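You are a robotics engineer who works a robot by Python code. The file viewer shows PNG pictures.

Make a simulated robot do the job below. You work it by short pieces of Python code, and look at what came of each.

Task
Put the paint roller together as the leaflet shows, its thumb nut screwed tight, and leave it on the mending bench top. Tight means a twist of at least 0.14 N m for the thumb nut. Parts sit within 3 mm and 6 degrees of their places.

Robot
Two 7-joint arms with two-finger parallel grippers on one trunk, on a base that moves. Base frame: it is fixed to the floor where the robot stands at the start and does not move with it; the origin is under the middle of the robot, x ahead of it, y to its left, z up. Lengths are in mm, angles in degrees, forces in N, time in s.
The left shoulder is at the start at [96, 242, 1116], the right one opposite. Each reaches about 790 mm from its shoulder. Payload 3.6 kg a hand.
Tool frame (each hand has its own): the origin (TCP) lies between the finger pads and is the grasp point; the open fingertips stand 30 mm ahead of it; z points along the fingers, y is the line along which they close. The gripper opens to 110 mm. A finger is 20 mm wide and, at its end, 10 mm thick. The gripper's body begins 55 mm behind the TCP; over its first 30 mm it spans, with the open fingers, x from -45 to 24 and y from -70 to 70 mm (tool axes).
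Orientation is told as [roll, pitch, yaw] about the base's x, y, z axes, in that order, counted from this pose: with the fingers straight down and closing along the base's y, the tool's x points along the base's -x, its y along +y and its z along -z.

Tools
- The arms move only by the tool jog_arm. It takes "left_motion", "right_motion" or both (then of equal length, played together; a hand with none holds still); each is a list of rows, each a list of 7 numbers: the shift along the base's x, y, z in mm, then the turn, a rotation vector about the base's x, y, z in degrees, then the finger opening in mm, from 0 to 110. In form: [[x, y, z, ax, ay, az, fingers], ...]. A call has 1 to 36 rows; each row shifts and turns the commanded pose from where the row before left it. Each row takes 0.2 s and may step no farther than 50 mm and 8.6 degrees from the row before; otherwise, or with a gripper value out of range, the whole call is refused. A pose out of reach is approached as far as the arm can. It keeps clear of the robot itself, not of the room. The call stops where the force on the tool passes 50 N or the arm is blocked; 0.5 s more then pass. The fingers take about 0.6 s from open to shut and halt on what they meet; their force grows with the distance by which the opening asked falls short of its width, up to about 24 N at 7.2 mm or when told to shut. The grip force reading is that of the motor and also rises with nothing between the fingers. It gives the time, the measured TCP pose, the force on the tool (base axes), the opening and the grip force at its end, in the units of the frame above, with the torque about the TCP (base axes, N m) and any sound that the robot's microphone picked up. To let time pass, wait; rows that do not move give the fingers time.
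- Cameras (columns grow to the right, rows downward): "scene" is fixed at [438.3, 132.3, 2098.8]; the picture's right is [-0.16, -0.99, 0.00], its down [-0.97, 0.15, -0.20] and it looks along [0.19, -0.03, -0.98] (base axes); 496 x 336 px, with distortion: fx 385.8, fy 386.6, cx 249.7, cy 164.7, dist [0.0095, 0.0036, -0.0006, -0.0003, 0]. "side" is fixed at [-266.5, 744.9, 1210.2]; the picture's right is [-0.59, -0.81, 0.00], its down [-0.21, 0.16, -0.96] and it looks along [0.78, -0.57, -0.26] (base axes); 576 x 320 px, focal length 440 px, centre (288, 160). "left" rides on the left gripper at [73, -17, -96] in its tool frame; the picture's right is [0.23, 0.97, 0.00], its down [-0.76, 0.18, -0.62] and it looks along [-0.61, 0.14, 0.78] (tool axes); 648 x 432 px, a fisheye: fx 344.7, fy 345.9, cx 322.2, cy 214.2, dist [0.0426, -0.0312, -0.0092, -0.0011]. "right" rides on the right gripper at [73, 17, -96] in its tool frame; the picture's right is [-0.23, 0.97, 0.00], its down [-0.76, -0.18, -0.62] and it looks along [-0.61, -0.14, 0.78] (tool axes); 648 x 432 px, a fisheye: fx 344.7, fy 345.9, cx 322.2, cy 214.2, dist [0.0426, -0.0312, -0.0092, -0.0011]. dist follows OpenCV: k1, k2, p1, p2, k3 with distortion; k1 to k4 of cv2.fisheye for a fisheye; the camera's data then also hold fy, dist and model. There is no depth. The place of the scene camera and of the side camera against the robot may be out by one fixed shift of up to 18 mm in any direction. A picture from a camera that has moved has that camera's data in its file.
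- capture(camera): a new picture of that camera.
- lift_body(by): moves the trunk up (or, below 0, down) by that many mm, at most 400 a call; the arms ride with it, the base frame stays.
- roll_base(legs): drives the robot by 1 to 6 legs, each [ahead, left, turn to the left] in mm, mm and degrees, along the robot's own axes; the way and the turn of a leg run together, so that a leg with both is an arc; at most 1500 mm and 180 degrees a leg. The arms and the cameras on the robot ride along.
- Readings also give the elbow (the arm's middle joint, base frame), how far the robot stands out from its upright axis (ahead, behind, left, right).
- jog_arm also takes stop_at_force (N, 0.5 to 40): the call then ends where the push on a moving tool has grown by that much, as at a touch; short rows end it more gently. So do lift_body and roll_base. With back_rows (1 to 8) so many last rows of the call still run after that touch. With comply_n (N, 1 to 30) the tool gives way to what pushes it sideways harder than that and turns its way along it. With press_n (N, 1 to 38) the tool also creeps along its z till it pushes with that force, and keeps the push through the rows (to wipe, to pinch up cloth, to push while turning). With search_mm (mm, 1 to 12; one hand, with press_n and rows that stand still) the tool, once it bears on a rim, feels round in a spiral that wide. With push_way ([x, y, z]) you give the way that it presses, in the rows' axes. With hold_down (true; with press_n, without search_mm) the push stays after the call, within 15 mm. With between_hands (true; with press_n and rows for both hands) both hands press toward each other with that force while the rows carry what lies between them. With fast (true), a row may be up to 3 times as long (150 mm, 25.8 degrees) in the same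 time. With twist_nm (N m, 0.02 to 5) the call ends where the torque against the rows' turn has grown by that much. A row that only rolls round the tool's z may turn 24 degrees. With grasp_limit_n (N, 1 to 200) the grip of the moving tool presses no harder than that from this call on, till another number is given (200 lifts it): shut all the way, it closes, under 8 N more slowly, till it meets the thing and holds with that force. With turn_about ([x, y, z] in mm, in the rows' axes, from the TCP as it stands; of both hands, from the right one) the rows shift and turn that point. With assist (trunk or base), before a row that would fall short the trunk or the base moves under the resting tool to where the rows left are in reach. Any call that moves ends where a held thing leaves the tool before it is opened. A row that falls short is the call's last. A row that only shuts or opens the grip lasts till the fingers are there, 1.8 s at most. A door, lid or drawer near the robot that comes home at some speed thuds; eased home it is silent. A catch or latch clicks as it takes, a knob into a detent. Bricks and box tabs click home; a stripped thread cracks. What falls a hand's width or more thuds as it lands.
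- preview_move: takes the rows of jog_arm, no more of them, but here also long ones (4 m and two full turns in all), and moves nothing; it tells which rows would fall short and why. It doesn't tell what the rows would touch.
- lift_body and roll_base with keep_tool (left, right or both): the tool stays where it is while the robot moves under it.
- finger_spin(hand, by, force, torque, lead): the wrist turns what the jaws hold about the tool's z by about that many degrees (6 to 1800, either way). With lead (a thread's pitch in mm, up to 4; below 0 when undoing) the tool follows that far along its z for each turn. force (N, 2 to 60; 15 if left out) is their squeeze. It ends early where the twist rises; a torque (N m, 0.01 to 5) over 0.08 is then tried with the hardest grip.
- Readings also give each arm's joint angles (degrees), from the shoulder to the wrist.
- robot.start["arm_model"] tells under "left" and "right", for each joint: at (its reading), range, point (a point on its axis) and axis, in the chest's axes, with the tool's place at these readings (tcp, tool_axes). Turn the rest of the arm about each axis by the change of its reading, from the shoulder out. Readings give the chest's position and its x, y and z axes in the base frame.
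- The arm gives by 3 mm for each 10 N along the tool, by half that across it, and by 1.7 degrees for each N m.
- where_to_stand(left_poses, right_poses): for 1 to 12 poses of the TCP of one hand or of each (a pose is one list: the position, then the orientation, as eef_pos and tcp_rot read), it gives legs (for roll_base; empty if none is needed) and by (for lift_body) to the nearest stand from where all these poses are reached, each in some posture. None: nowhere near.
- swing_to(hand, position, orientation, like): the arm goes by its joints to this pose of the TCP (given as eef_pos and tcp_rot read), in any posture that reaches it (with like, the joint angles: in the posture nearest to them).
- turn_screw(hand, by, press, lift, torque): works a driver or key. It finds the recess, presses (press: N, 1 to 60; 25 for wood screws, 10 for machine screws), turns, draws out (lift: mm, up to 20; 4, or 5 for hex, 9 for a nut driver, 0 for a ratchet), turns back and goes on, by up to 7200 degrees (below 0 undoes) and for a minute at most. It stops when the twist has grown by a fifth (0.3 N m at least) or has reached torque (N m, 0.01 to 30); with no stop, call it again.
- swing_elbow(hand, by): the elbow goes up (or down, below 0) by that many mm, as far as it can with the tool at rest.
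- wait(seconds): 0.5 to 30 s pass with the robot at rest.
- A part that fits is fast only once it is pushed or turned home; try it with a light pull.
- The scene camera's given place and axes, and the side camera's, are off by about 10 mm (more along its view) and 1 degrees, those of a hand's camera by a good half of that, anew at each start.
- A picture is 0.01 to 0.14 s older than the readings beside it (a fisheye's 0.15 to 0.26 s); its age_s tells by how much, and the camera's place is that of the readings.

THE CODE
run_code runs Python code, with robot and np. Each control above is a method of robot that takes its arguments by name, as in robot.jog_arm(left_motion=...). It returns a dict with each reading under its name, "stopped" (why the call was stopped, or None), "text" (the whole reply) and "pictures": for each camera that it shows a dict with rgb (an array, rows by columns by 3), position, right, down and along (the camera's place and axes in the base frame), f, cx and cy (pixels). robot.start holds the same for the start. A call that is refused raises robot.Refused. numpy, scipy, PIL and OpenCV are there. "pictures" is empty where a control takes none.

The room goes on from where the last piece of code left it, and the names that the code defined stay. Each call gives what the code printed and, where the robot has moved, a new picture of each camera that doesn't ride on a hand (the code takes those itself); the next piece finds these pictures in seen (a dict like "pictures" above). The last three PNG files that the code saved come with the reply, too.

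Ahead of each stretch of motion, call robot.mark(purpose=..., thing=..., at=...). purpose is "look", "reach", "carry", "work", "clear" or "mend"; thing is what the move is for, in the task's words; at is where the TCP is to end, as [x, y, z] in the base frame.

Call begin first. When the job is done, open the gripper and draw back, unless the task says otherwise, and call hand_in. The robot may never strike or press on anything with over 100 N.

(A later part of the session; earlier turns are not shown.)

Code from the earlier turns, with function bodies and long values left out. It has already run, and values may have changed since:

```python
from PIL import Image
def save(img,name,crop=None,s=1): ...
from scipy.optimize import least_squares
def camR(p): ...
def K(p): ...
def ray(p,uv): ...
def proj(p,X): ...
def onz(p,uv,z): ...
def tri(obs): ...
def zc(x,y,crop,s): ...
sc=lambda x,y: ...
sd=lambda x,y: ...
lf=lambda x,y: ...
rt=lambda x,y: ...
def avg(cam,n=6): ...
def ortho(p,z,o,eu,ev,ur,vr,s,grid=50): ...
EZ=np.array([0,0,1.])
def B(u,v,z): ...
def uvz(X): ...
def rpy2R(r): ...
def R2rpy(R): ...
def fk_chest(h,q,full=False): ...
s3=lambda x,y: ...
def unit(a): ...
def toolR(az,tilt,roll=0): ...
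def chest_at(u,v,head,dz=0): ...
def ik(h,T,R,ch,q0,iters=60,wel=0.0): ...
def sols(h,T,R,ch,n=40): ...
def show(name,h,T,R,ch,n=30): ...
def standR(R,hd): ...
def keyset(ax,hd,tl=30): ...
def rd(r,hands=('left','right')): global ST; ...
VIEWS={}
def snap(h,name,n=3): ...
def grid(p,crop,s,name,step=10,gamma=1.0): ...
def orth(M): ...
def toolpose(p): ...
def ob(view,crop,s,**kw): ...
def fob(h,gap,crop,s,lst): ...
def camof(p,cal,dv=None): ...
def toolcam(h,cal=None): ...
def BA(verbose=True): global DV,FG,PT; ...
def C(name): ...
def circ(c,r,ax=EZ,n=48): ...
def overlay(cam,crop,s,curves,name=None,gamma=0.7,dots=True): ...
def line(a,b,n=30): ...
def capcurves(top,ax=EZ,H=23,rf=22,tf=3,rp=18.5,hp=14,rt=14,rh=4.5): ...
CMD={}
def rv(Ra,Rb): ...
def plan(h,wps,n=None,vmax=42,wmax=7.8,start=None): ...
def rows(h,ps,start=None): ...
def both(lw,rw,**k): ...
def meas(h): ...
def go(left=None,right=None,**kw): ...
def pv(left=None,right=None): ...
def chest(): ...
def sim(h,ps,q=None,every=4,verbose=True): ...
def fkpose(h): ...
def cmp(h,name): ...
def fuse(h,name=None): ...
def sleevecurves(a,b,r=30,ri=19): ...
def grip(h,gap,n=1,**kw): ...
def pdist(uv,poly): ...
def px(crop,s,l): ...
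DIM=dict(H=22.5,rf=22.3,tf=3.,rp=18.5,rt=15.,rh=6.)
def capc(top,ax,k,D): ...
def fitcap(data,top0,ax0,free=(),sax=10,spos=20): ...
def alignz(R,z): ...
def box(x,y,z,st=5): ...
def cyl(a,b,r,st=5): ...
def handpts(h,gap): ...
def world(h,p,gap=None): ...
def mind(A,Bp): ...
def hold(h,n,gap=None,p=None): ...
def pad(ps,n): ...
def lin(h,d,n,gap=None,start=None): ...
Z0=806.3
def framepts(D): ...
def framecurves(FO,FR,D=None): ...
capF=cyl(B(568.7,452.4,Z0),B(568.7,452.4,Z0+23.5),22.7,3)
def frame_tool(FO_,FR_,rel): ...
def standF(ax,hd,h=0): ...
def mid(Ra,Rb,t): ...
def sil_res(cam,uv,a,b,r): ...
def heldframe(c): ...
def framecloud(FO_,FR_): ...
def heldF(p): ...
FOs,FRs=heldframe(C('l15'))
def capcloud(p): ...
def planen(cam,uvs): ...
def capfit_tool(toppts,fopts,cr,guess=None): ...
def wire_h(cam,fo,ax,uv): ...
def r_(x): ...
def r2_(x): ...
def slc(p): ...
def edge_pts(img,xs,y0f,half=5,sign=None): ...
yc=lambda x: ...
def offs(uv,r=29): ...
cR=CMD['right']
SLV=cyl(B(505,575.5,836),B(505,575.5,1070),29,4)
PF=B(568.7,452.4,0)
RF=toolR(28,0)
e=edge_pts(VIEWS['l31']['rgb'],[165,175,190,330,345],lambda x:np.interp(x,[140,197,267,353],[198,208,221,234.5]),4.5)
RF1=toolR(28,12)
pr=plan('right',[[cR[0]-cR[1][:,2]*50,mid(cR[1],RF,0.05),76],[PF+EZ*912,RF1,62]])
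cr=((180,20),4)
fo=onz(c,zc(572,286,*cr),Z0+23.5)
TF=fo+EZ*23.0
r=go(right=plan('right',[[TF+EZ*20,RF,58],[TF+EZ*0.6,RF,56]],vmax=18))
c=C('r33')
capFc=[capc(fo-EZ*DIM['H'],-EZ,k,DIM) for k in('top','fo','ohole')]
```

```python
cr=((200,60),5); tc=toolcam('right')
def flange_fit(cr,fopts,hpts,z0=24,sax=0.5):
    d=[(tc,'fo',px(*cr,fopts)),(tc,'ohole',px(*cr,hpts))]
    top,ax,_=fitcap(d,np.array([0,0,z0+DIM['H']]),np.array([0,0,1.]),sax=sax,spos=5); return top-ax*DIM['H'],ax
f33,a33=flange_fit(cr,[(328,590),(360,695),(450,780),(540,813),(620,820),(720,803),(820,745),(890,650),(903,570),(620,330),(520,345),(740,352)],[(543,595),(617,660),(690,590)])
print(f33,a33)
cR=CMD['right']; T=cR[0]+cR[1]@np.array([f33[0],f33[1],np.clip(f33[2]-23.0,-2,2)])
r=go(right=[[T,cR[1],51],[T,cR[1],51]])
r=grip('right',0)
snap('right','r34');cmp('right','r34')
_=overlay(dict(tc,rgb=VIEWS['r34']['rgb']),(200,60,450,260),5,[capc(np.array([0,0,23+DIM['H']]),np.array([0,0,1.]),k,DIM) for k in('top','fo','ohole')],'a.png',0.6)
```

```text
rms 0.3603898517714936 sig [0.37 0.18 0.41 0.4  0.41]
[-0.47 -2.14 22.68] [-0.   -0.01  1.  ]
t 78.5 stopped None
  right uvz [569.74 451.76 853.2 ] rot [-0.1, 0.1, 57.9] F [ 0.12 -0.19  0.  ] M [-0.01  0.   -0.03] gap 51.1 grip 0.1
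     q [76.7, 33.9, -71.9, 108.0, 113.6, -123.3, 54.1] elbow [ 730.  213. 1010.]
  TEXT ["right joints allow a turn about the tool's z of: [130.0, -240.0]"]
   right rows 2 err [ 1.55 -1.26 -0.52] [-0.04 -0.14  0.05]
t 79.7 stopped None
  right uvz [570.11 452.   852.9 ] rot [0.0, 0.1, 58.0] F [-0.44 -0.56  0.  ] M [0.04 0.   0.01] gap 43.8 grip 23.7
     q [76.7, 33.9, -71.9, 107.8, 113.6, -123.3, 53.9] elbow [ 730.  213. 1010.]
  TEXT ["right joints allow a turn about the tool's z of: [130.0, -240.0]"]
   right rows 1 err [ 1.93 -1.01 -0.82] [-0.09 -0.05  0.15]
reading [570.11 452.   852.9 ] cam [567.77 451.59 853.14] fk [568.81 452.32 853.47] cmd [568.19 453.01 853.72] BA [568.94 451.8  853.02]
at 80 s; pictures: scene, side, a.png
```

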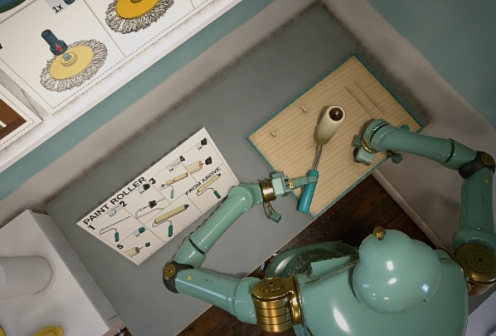

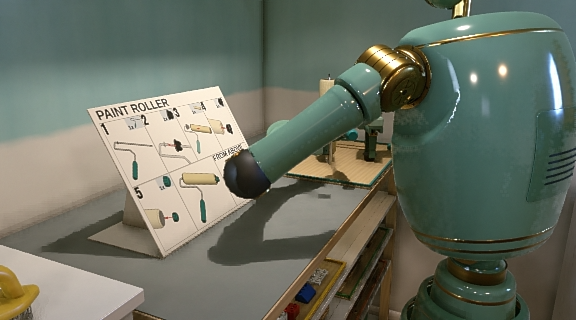

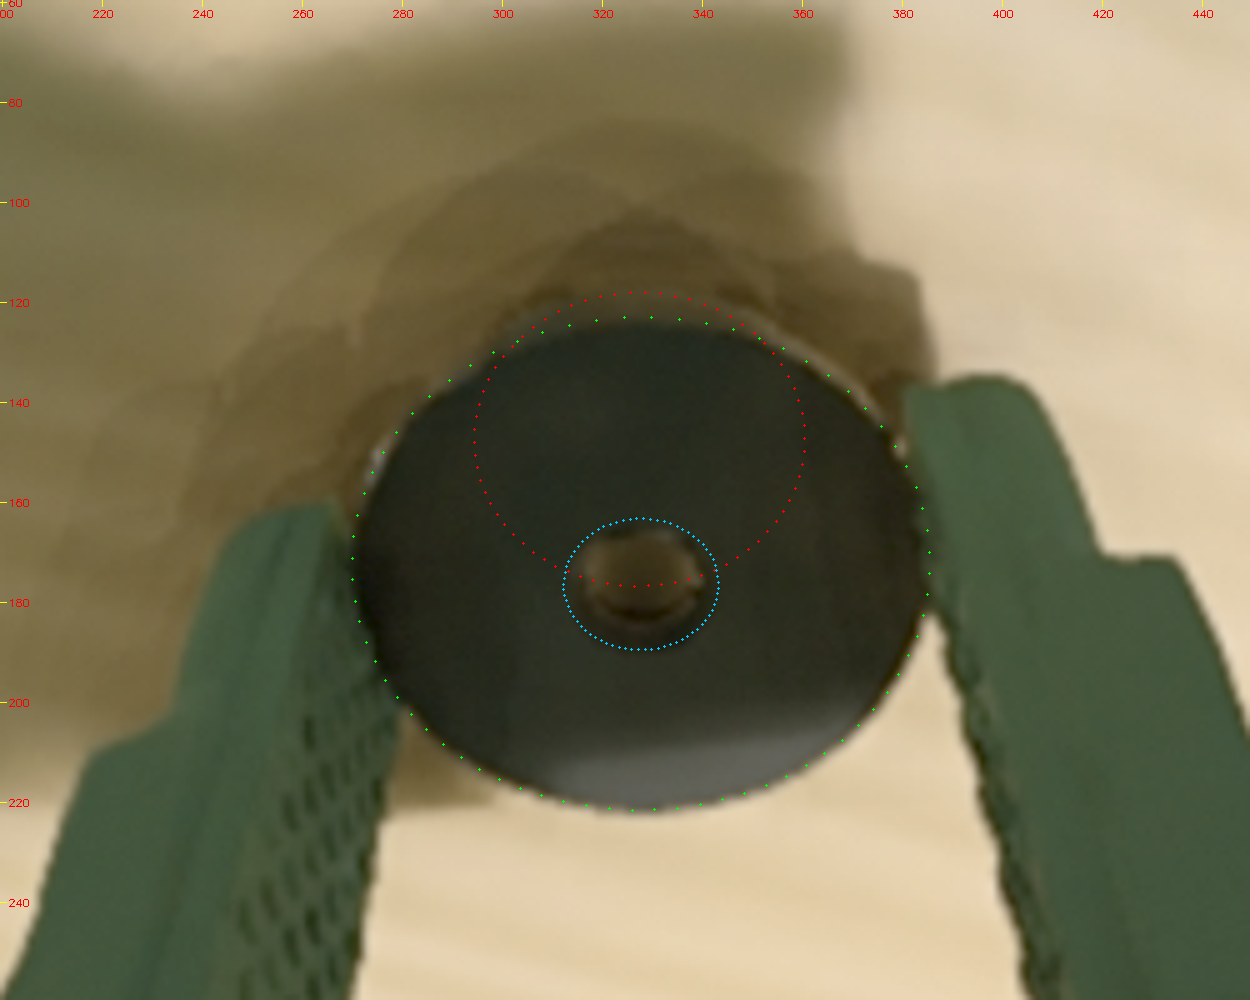

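```python
X,e=tri([(C('r26'),zc(1208,190,(0,0),2)),(C('r28'),zc(1178,335,(0,0),2))]);print('shelf corner',uvz(X),e)
fuse('right','r34'); cR=CMD['right']
TIP=B(505,576,1084.1)
T2=TIP+EZ*(40+46.5)
bk=B(0.5,-0.87,0)
pr=plan('right',[[cR[0]+EZ*70,RF,0],[T2+bk*70-EZ*25,RF,0],[T2,RF,0]])
def cap2cloud(p): return cyl(p[0]+p[1]@[0,0,23],p[0]+p[1]@[0,0,46.5],22.7,4)
ASM=np.r_[SLV,framecloud(B(505,576,832),FRs)]
print([round(mind(np.r_[world('right',b,44),cap2cloud(b)],ASM)) for b in pr])
pv(right=pr);q,e,m,t=sim('right',pr)
```

```text
shelf corner [-487.82  795.42 1516.22] [5.7, 5.7]
[55, 55, 55, 62, 55, 58, 52, 36, 35, 33, 37, 39]
every row is in reach
    3 [  95   35  -75  109  134 -129   61] [ 740  230 1093] err 0.0 dq 8
    7 [ 122   23  -82   86  159 -136   60] [ 692  266 1223] err 0.0 dq 8
    11 [ 128    2  -86   54  163 -140   52] [ 596  321 1257] err 0.0 dq 4
at 80 s; pictures: scene, side
```

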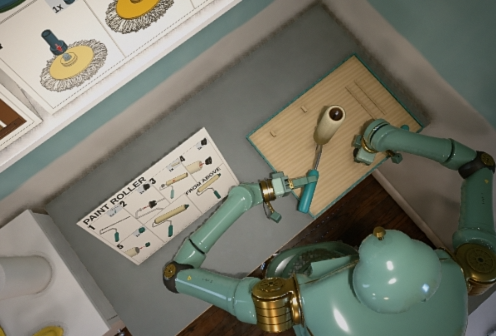

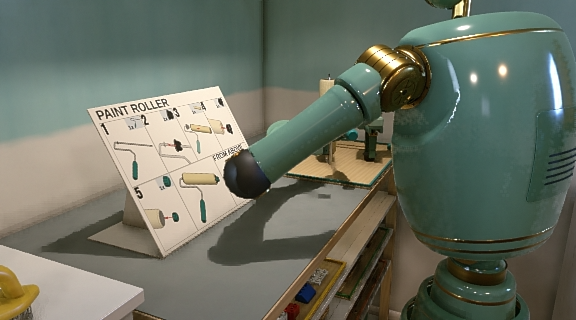

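```python
robot.mark(purpose='carry',thing='second end cap',at=list(T2))
r=go(right=pr); rd(r,['left'])
snap('right','r35');snap('left','l35');cmp('right','r35');cmp('left','l35')
c=C('r35'); fo=c['Tt']+c['Rt']@[0,0,23]; ax=c['Rt'][:,2]
cv=[capc(fo+ax*DIM['H'],ax,k,DIM) for k in('top','fo','ohole','hole')]+[line(TIP,TIP-EZ*13,5),circ(TIP-EZ*14,18.6)]
_=overlay(c,(240,20,420,240),5,cv,'a.png',0.6);_=overlay(C('l35'),(40,170,200,280),8,cv,'b.png',0.6)
```

```text
t 82.5 stopped None
  right uvz [ 503.89  575.9  1170.1 ] rot [0.0, 0.1, 58.0] F [ 0.78 -0.45  0.2 ] M [-0.05 -0.02 -0.01] gap 43.8 grip 24.2
     q [127.3, 1.9, -83.4, 53.5, 162.8, -142.9, 54.2] elbow [ 593.  323. 1256.]
  TEXT ["right joints allow a turn about the tool's z of: [120.0, -240.0]"]
   right rows 12 err [-1.11 -0.1  -0.5 ] [-0.09 -0.05  0.15]
t 82.5 stopped None
  left uvz [340.41 491.93 949.3 ] rot [-89.8, -0.3, 4.3] F [ 0.52 -1.1  -1.1 ] M [ 0.1  -0.22 -0.03] gap 31.4 grip 23.8
     q [35.2, 56.0, -45.7, 124.7, 147.7, -37.6, 16.9] elbow [-115.  517.  948.]
reading [ 503.89  575.9  1170.1 ] cam [ 504.07  578.77 1171.12] fk [ 503.07  576.79 1169.83] cmd [ 505.   576.  1170.6] BA [ 503.98  577.34 1170.61]
reading [340.41 491.93 949.3 ] cam [342.11 490.98 950.06] fk [339.9  491.82 950.02] cmd [337.79 491.59 950.  ] BA [341.26 491.46 949.68]
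at 83 s; pictures: scene, side, a.png, b.png
```

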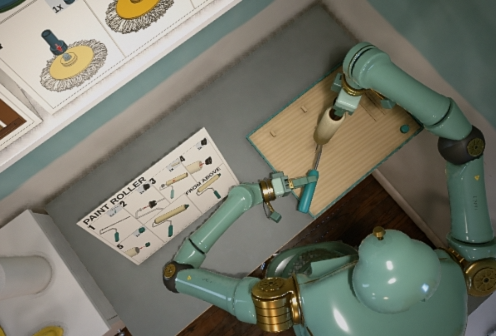

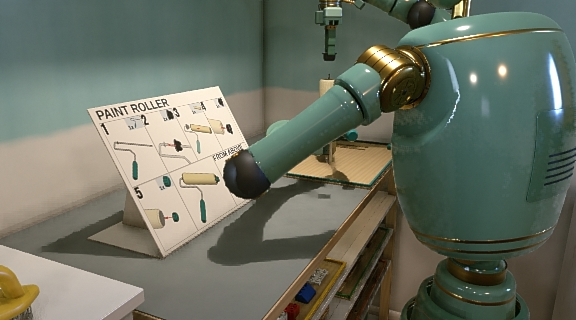

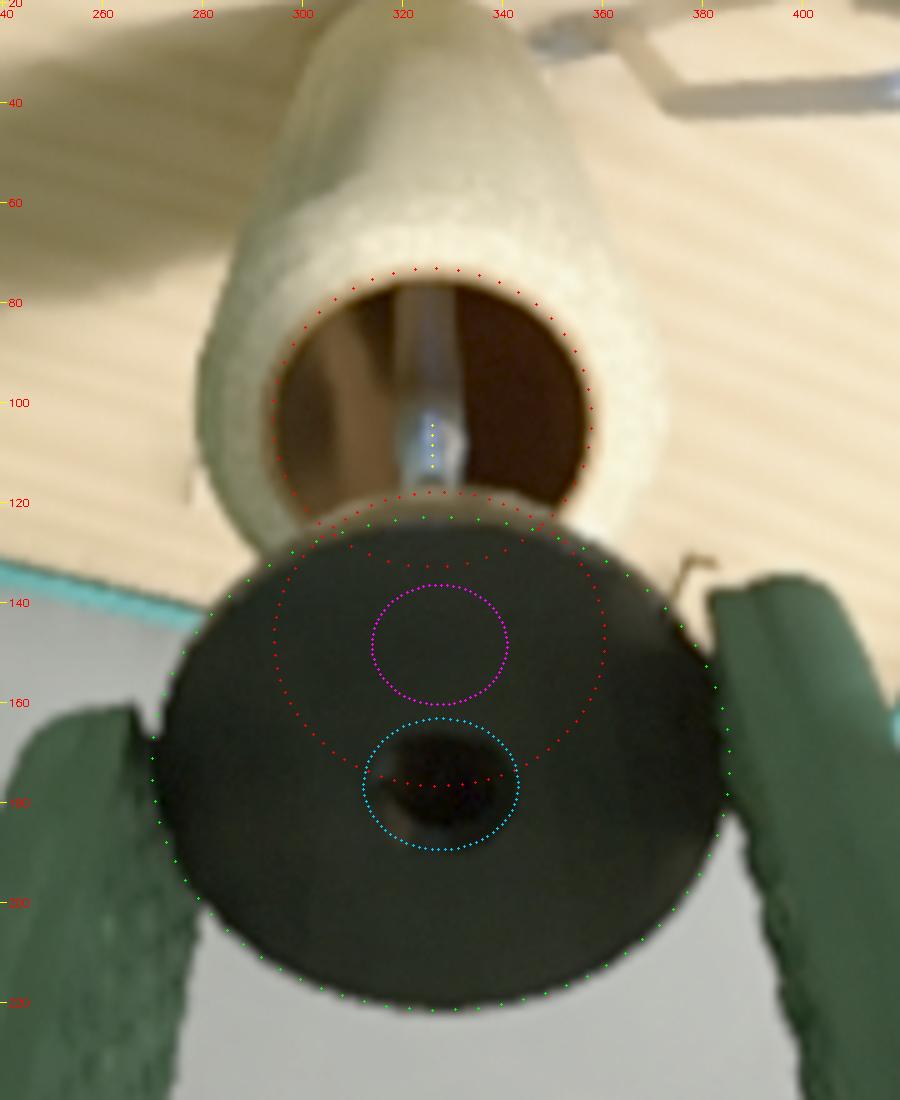

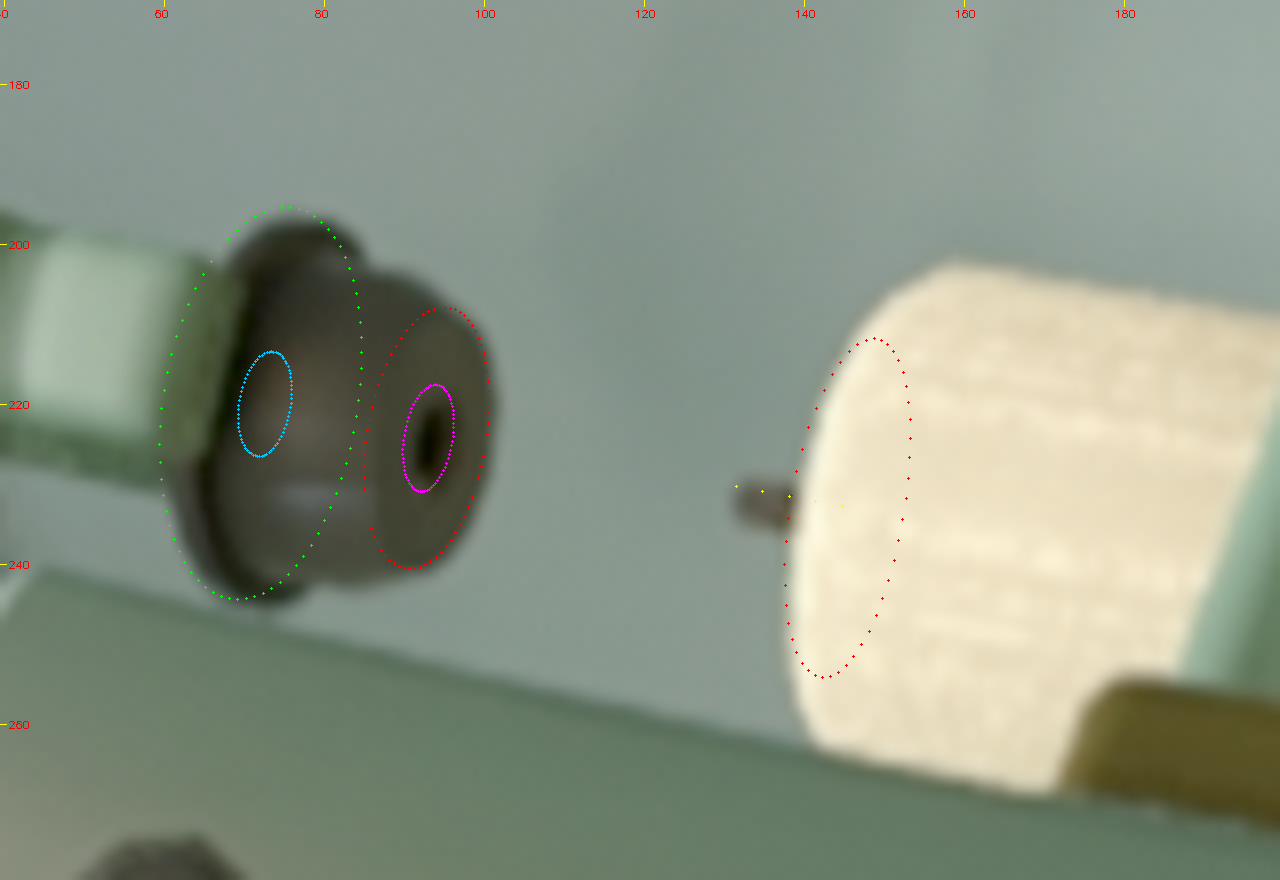

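```python
r35,l35=C('r35'),C('l35'); cr,cl=((240,20),5),((40,170),8)
tip,e=tri([(r35,zc(433,480,*cr)),(l35,zc(738,500,*cl))]);print('tip',uvz(tip),e)
bore=px(*cr,[(268,430),(285,355),(340,300),(425,279),(510,297),(570,355),(589,430),(575,490),(283,500)])
rim=px(*cl,[(850,350),(820,400),(800,480),(789,560),(786,630),(792,700)])
def r_(x): return np.r_[pdist(bore,proj(r35,circ(B(*x[:3]),x[3]))),pdist(rim,proj(l35,circ(B(*x[:3]),23.7)))]
s=least_squares(r_,[504,579,1069,18.5]);print('bore',s.x,s.fun)
print('sleeve top offset by left',offs(edge_pts(VIEWS['l35']['rgb'],[165,175,190,330,345],lambda x:np.interp(x,[140,197,267,353],[199,208.5,221,234.5]),3.5)).round(1).tolist())
hole=r35['Tt']+r35['Rt']@[0,0,46.5]
h2,e=tri([(r35,proj(r35,hole)),(l35,zc(430,440,*cl))]);print('plug hole',uvz(hole),uvz(h2),e)
print('to tip',uvz(tip-h2),'to bore',s.x[:3]-uvz(h2))
```

```text
tip [ 504.48  577.55 1083.69] [0.2, 0.2]
bore [ 504.88  578.22 1067.95   19.17] [-0.51  0.11  0.18 -0.38  0.2   0.13 -0.09 -0.06  0.42 -0.08 -0.51  0.09  0.37  0.32 -0.16]
sleeve top offset by left [[227.4, 0.7], [218.2, 0.7], [204.5, 0.5], [82.2, -0.2], [68.6, 0.2]]
plug hole [ 504.04  577.23 1124.11] [ 503.98  577.41 1123.78] [0.0, 0.0]
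to tip [  0.5    0.14 -40.09] to bore [  0.9    0.81 -55.83]
at 83 s; pictures: none, as the robot has not moved
```

```python
TIP=tip.copy()
cR=CMD['right']; 
ps=plan('right',[[cR[0]+B(0.6,0.3,-32),cR[1],0]],vmax=14)
robot.mark(purpose='work',thing='second end cap into the sleeve',at=list(cR[0]-EZ*74))
r=go(right=ps)
snap('left','l36');snap('right','r36');cmp('right','r36')
c=C('r36'); fo=c['Tt']+c['Rt']@[0,0,23]; ax=c['Rt'][:,2]; print(uvz(fo+ax*23.5-TIP))
l=C('l36')
cv=[capc(fo+ax*DIM['H'],ax,k,DIM) for k in('top','fo','hole')]+[line(TIP+EZ*10,TIP-EZ*13,8)]
_=overlay(l,(80,180,200,280),9,cv,'b.png',0.6);_=overlay(c,(240,20,420,240),4,cv+[circ(B(*s.x[:3]),29),circ(B(*s.x[:3]),19)],'a.png',0.6)
```

```text
t 83.8 stopped None
  right uvz [ 507.06  577.2  1136.9 ] rot [0.0, 0.1, 58.0] F [-0.56  0.44 -0.6 ] M [-0.02 -0.01 -0.02] gap 43.8 grip 24.1
     q [123.1, 4.4, -82.3, 59.4, 156.8, -138.7, 53.7] elbow [ 611.  329. 1231.]
  TEXT ["right joints allow a turn about the tool's z of: [130.0, -240.0]"]
   right rows 4 err [ 1.46  0.9  -1.7 ] [-0.09 -0.05  0.15]
reading [ 507.06  577.2  1136.9 ] cam [ 505.81  577.69 1139.06] fk [ 506.71  577.46 1138.33] cmd [ 505.6  576.3 1138.6] BA [ 506.43  577.44 1137.98]
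[ 2.06 -0.17  7.79]
at 84 s; pictures: scene, side, b.png, a.png
```

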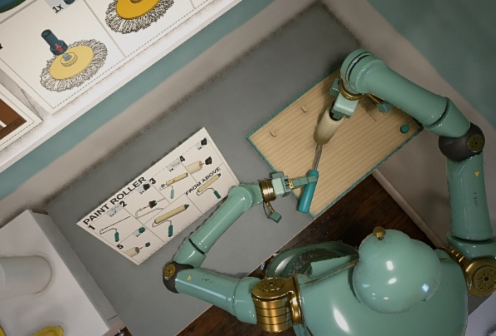

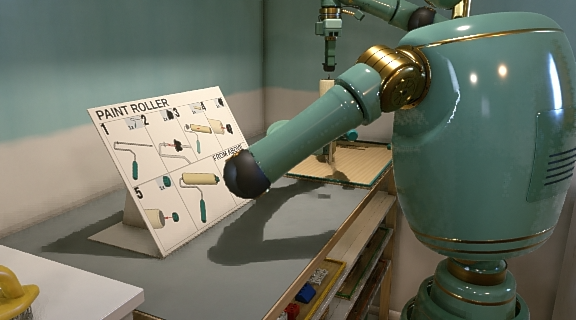

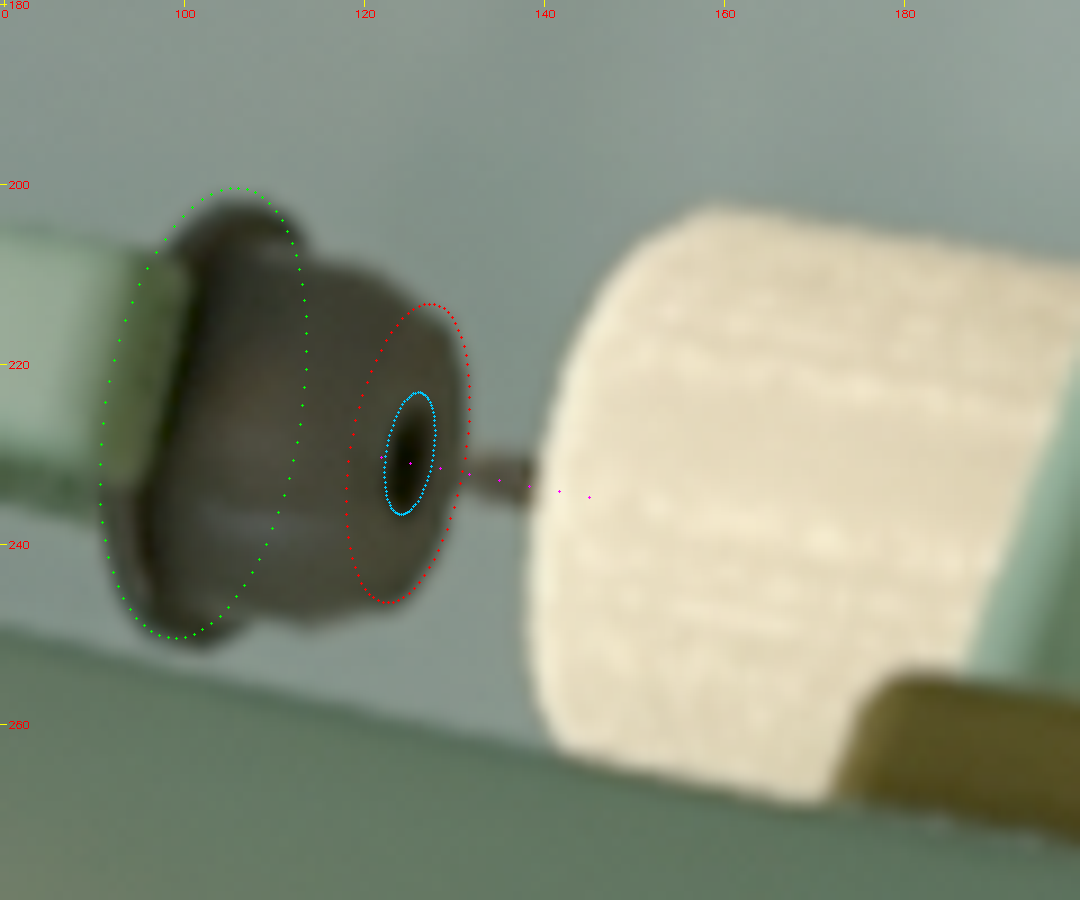

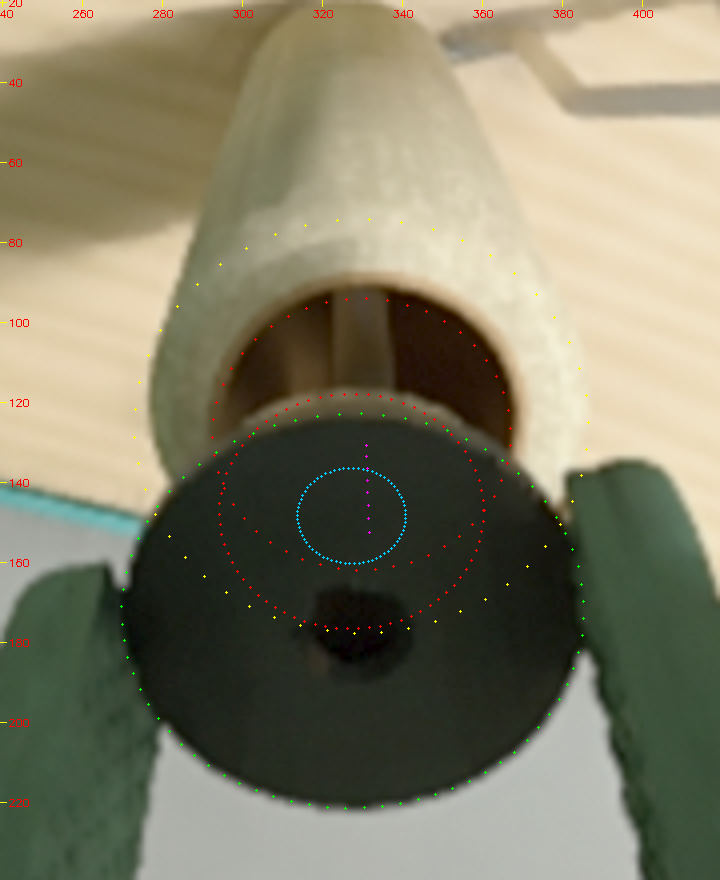

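```python
cR=CMD['right']; p0=[cR[0]+cR[1][:,1]*1.6-EZ*3,cR[1],0]
ps=[p0]+lin('right',-EZ*15,4,start=p0); ps+=lin('right',-EZ*27,14,start=ps[-1])
r=go(right=ps,stop_at_force=14.0); rd(r,['left'])
snap('left','l37');snap('right','r37');cmp('right','r37')
c=C('r37'); fo=c['Tt']+c['Rt']@[0,0,23]; ax=c['Rt'][:,2]; print('flange top',uvz(fo))
cv=[capc(fo+ax*DIM['H'],ax,k,DIM) for k in('fo','ohole')]+[line(TIP,TIP-EZ*13,5)]
_=overlay(C('l37'),(80,180,200,280),9,cv,'b.png',0.6);_=overlay(c,(230,60,430,260),5,cv,'a.png',0.6)
```

```text
t 87.8 stopped None
  right uvz [ 505.03  574.67 1097.1 ] rot [-0.3, 0.0, 57.9] F [0.15 1.07 7.  ] M [ 0.14 -0.14  0.  ] gap 43.8 grip 23.6
     q [116.2, 6.7, -79.7, 66.8, 148.8, -135.1, 55.1] elbow [ 626.  326. 1202.]
  TEXT ["right joints allow a turn about the tool's z of: [140.0, -250.0]"]
   right rows 19 err [ 0.85 -0.88  3.5 ] [ 0.14 -0.26  0.05]
t 87.8 stopped None
  left uvz [340.17 491.72 949.4 ] rot [-89.7, -0.3, 4.3] F [ 1.27  1.   -1.6 ] M [ 0.12 -0.18 -0.03] gap 31.4 grip 24.0
     q [34.9, 55.8, -45.8, 124.2, 147.7, -37.8, 16.6] elbow [-114.  515.  949.]
reading [ 505.03  574.67 1097.1 ] cam [ 504.82  576.34 1096.84] fk [ 503.68  574.85 1095.96] cmd [ 504.19  575.55 1093.6 ] BA [ 504.92  575.5  1096.97]
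flange top [ 505.03  575.54 1073.97]
at 88 s; pictures: scene, side, b.png, a.png
```

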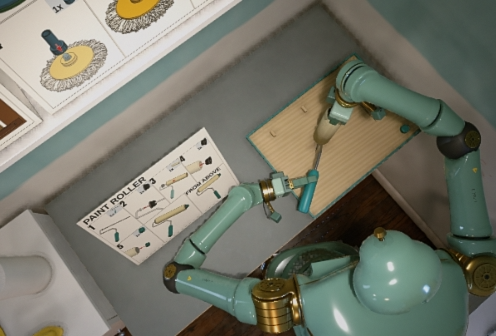

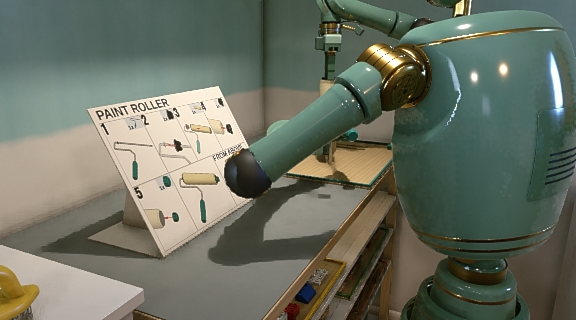

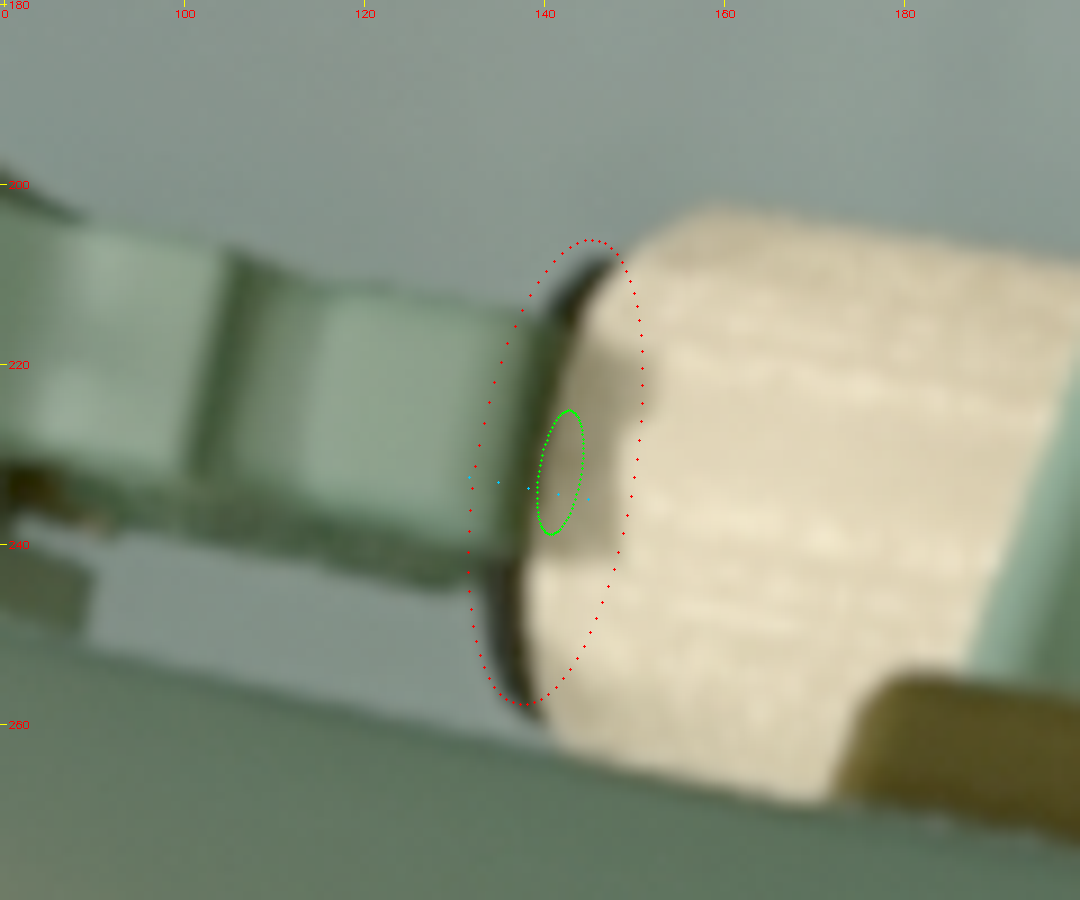

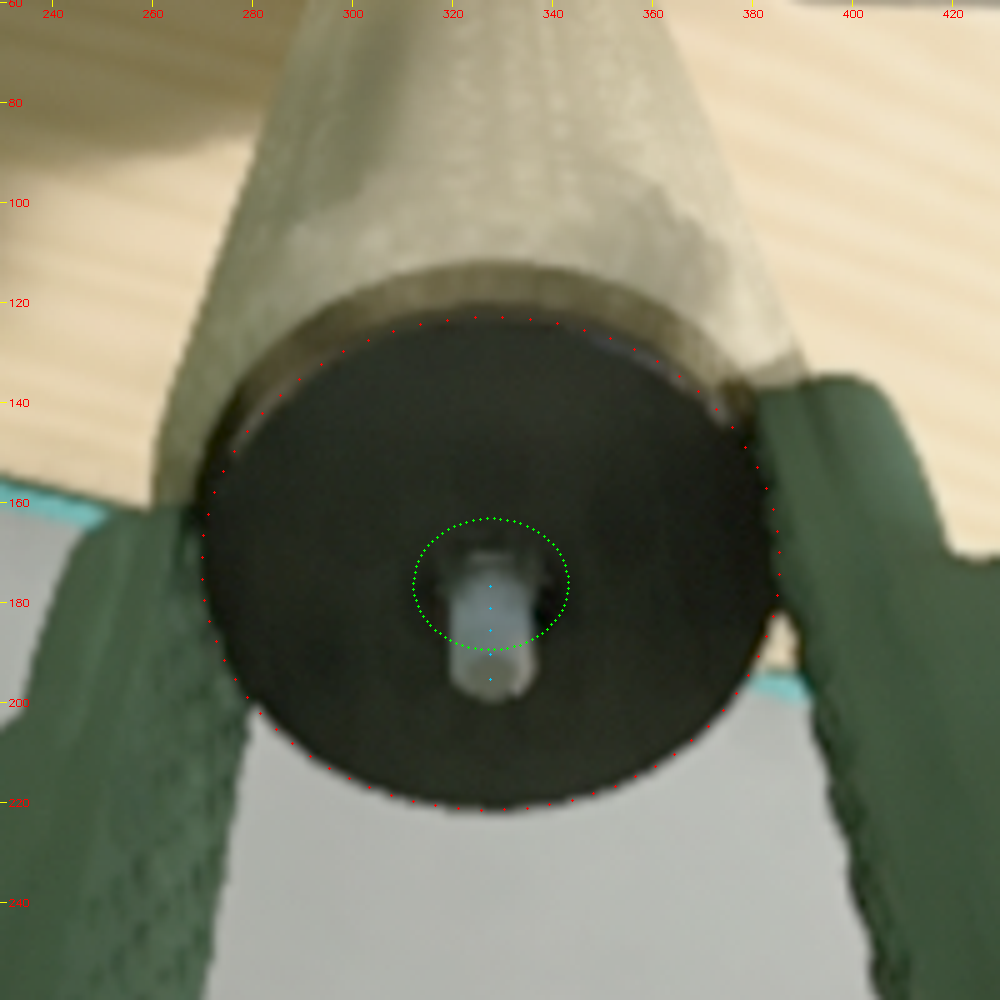

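```python
cR=CMD['right']
r=go(right=lin('right',EZ*2.6,1))
r=grip('right',50)
snap('left','l38');snap('right','r38')
cR=CMD['right']
r=go(right=[[cR[0]+EZ*7,cR[1],50],[cR[0]+EZ*13,cR[1],50],[cR[0]+EZ*13,cR[1],22],[cR[0]+EZ*13,cR[1],22]])
snap('left','l39');snap('right','r39');cmp('right','r39')
a=grid(VIEWS['l38'],(110,190,180,270),8,'a.png',10,0.7);b=grid(VIEWS['l39'],(110,190,180,270),8,'a.png',10,0.7)
Image.fromarray(np.hstack([a,b])).save('a.png')
_=grid(VIEWS['r39'],(230,60,430,260),5,'b.png',20,0.6)
```

```text
t 88.2 stopped None
  right uvz [ 505.25  575.24 1097.1 ] rot [-0.1, 0.2, 58.0] F [-0.89  0.05  0.  ] M [ 0.   -0.04  0.  ] gap 43.8 grip 24.3
     q [116.3, 6.5, -79.8, 66.4, 149.1, -135.3, 54.9] elbow [ 627.  327. 1202.]
  TEXT ["right joints allow a turn about the tool's z of: [140.0, -250.0]"]
   right rows 1 err [ 1.06 -0.31  0.9 ] [-0.13 -0.18  0.15]
t 88.8 stopped None
  right uvz [ 504.65  575.01 1097.5 ] rot [0.0, 0.2, 58.0] F [ 1.03 -0.01 -0.5 ] M [-0.01 -0.02  0.  ] gap 49.7 grip 0.1
     q [116.4, 6.4, -79.9, 66.3, 149.3, -135.3, 55.0] elbow [ 627.  327. 1202.]
  TEXT ["right joints allow a turn about the tool's z of: [140.0, -250.0]"]
   right rows 1 err [ 0.46 -0.54  1.3 ] [-0.18 -0.09  0.15]
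t 90.3 stopped None
  right uvz [ 504.52  576.58 1110.3 ] rot [0.0, 0.2, 58.0] F [-1.08  0.73  0.3 ] M [0.01 0.03 0.01] gap 22.0 grip 0.1
     q [118.3, 5.9, -80.3, 64.4, 151.6, -136.5, 54.8] elbow [ 623.  325. 1212.]
  TEXT ["right joints allow a turn about the tool's z of: [140.0, -250.0]"]
   right rows 4 err [0.33 1.03 1.1 ] [-0.18 -0.09  0.15]
reading [ 504.52  576.58 1110.3 ] cam [ 503.65  576.75 1110.9 ] fk [ 503.69  575.42 1110.3 ] cmd [ 504.19  575.55 1109.2 ] BA [ 504.08  576.67 1110.6 ]
at 90 s; pictures: scene, side, a.png, b.png
```

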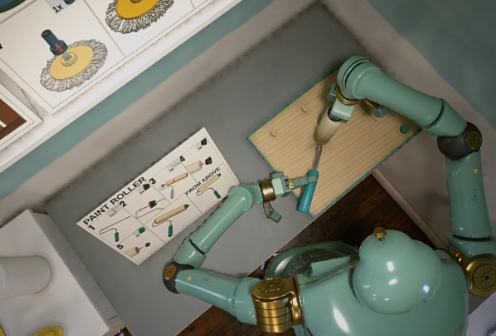

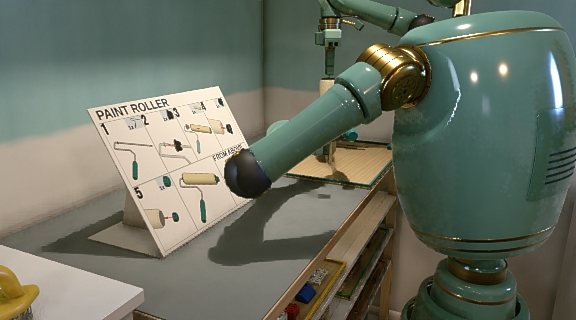

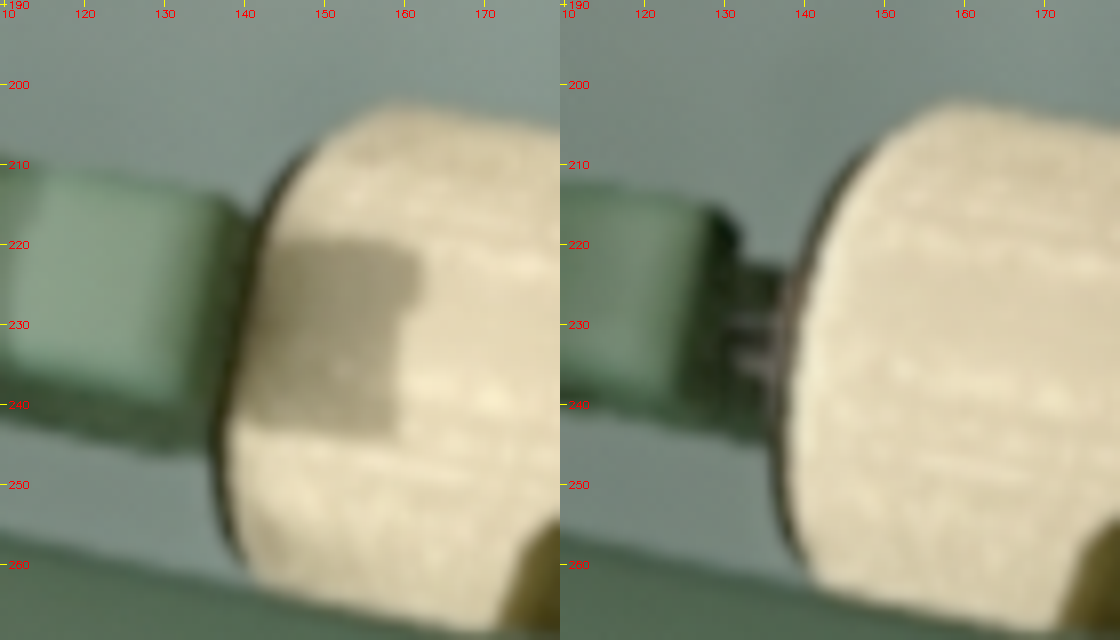

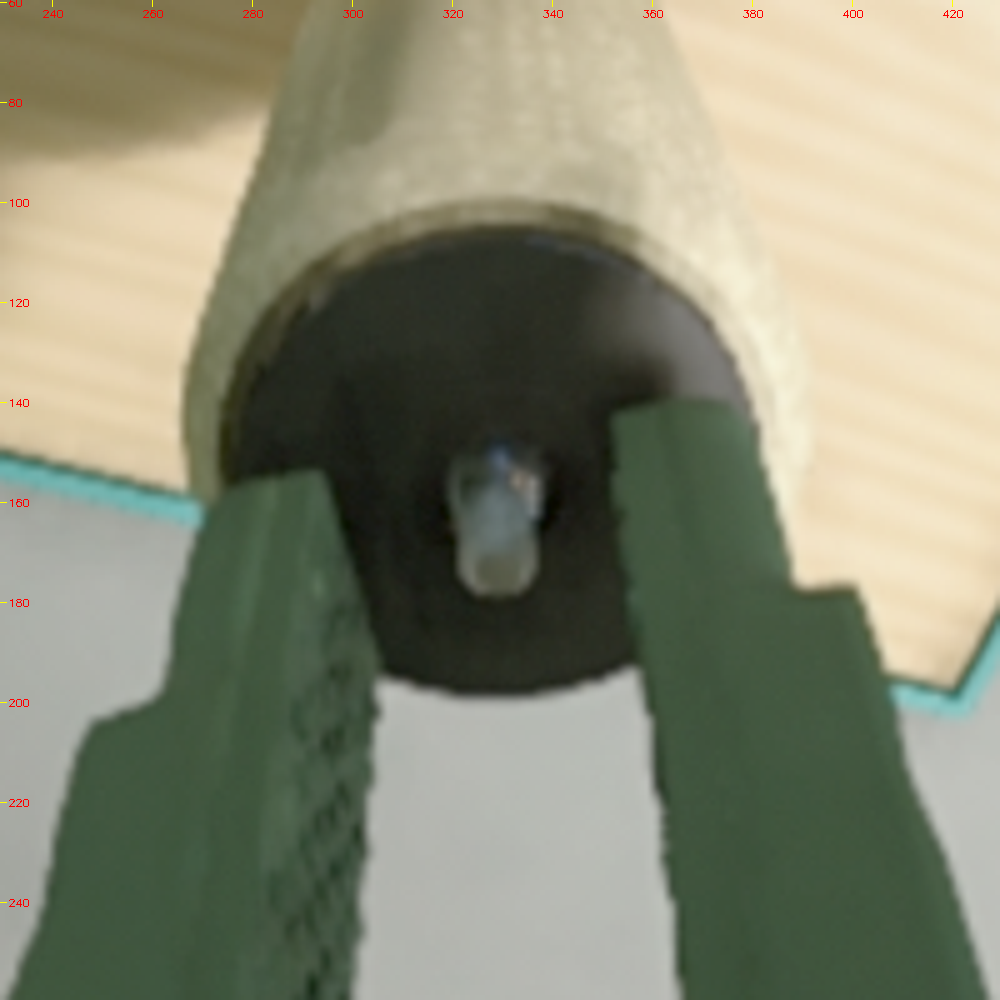

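```python
cR=CMD['right']
ps=lin('right',-EZ*7,2); ps+=lin('right',-EZ*8,4,start=ps[-1])
r=go(right=ps,stop_at_force=12.0); rd(r,['left'])
snap('left','l40');snap('right','r40');cmp('right','r40')
a=grid(VIEWS['l39'],(110,190,180,270),8,'a.png',10,0.7);b=grid(VIEWS['l40'],(110,190,180,270),8,'a.png',10,0.7)
Image.fromarray(np.hstack([a,b])).save('a.png')
_=grid(VIEWS['r40'],(230,60,430,260),5,'b.png',20,0.6)
```

```text
t 91.7 stopped None
  right uvz [ 504.53  575.19 1100.6 ] rot [-0.2, 0.0, 57.8] F [ 0.84  0.67 10.7 ] M [ 0.04 -0.08  0.  ] gap 22.1 grip 0.7
     q [116.9, 6.5, -80.1, 66.2, 149.3, -135.1, 54.7] elbow [ 625.  327. 1204.]
  TEXT ["right joints allow a turn about the tool's z of: [140.0, -250.0]"]
   right rows 6 err [ 0.34 -0.36  6.4 ] [ 0.09 -0.18 -0.05]
t 91.7 stopped None
  left uvz [340.21 491.58 949.3 ] rot [-89.7, -0.3, 4.3] F [ 1.43 -0.13 -2.8 ] M [ 0.11 -0.12 -0.06] gap 31.4 grip 23.9
     q [34.9, 55.8, -45.8, 124.2, 147.7, -37.8, 16.6] elbow [-114.  515.  949.]
reading [ 504.53  575.19 1100.6 ] cam [ 504.56  576.66 1100.56] fk [ 503.74  575.13 1100.07] cmd [ 504.19  575.55 1094.2 ] BA [ 504.54  575.93 1100.58]
at 92 s; pictures: scene, side, a.png, b.png
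```

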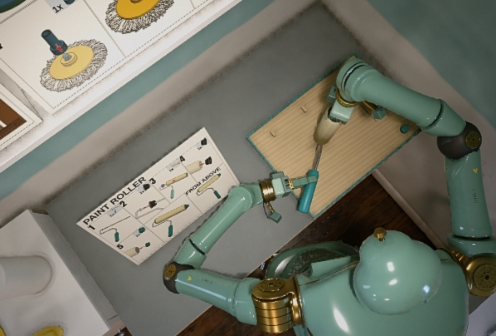

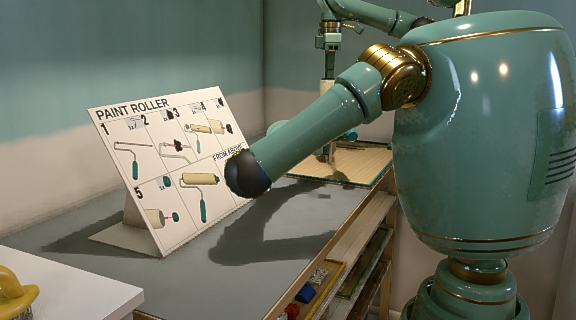

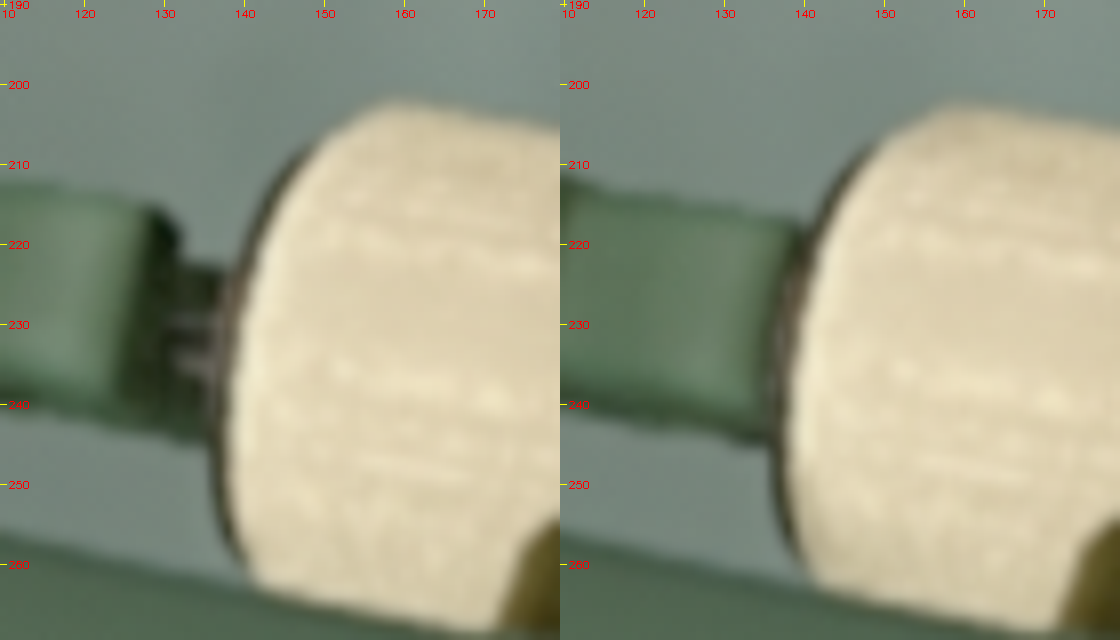

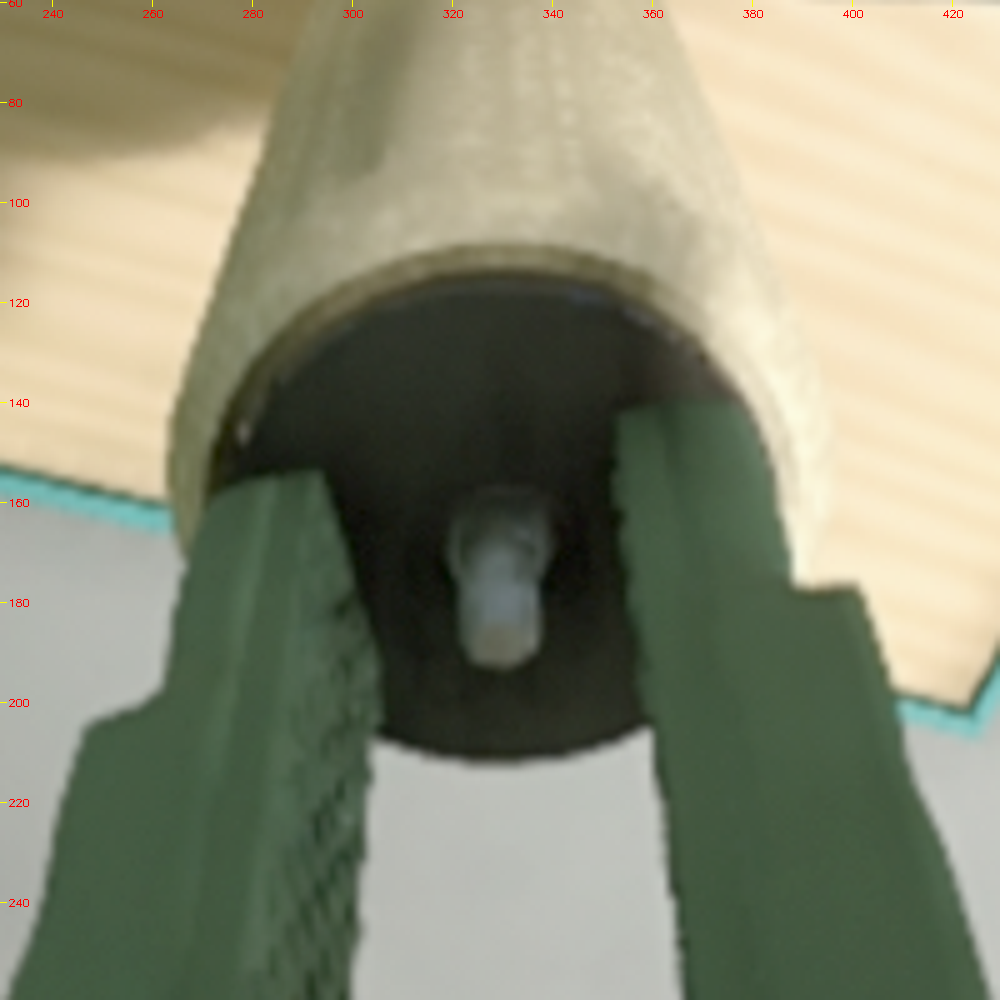

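```python
c=C('r40'); STUD_T=None
cR=CMD['right']; PN=PT['nut']*[1,1,0]; RN=toolR(15,0)
pr=plan('right',[[cR[0]+EZ*32,cR[1],26],[B(600,515,1105),mid(cR[1],RN,0.35),40],[PN+EZ*895,RN,48]])
ASM=np.r_[SLV,framecloud(B(505,576,832),FRs)]
print([round(mind(world('right',b),ASM)) for b in pr],'max u',max(uvz(world('right',b))[:,0].max() for b in pr))
pv(right=pr);q,e,m,t=sim('right',pr+plan('right',[[PN+EZ*839,RN,44]],start=pr[-1]))
robot.mark(purpose='reach',thing='thumb nut',at=list(PN+EZ*839))
r=go(right=pr); rd(r,['left'])
snap('right','r41');snap('left','l41');cmp('right','r41')
nutcv=lambda top,ax=EZ:[circ(top,9.5,ax),circ(top-ax*4,14,ax),circ(top-ax*17.5,14,ax)]
_=overlay(C('r41'),(240,40,420,180),6,nutcv(PT['nut']),'a.png',0.8)
_=grid(VIEWS['l41'],(110,190,180,270),10,'b.png',10,0.7)
_=grid(VIEWS['r18'],(285,55,325,100),16,'c.png',10,0.9)
```

```text
[4, 13, 11, 21, 54, 79, 104, 114, 130, 151, 171, 188, 197, 200] max u 823.6802053434105
every row is in reach
    3 [ 120   17  -83   73  154 -135   55] [ 667  291 1218] err 0.0 dq 8
    7 [ 114   39  -83   90  146 -130   50] [ 746  205 1175] err 0.0 dq 5
    11 [  94   52  -79   96  125 -117   36] [ 774  138 1095] err 0.0 dq 6
    15 [  82   52  -78   93  111 -105   27] [ 769  130 1053] err 0.0 dq 4
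t 95.1 stopped None
  right uvz [749.9  418.12 896.1 ] rot [0.3, -0.1, 44.7] F [-0.36 -0.83  1.  ] M [-0.02  0.02 -0.02] gap 47.8 grip 0.0
     q [82.9, 52.6, -68.7, 95.4, 119.6, -119.3, 35.8] elbow [ 770.  129. 1059.]
  TEXT ["right joints allow a turn about the tool's z of: [140.0, -230.0]"]
   right rows 14 err [0.05 0.4  1.1 ] [ 0.02  0.32 -0.15]
t 95.1 stopped None
  left uvz [340.05 491.91 949.4 ] rot [-89.6, -0.3, 4.5] F [ 0.02 -0.36 -2.  ] M [ 0.13 -0.13  0.01] gap 31.4 grip 23.8
     q [35.1, 56.1, -45.8, 124.7, 147.5, -37.4, 16.9] elbow [-117.  515.  950.]
reading [749.9  418.12 896.1 ] cam [748.9  419.24 897.63] fk [749.83 417.29 895.58] cmd [749.85 417.72 895.  ] BA [749.4  418.68 896.86]
at 95 s; pictures: scene, side, a.png, b.png, c.png
```

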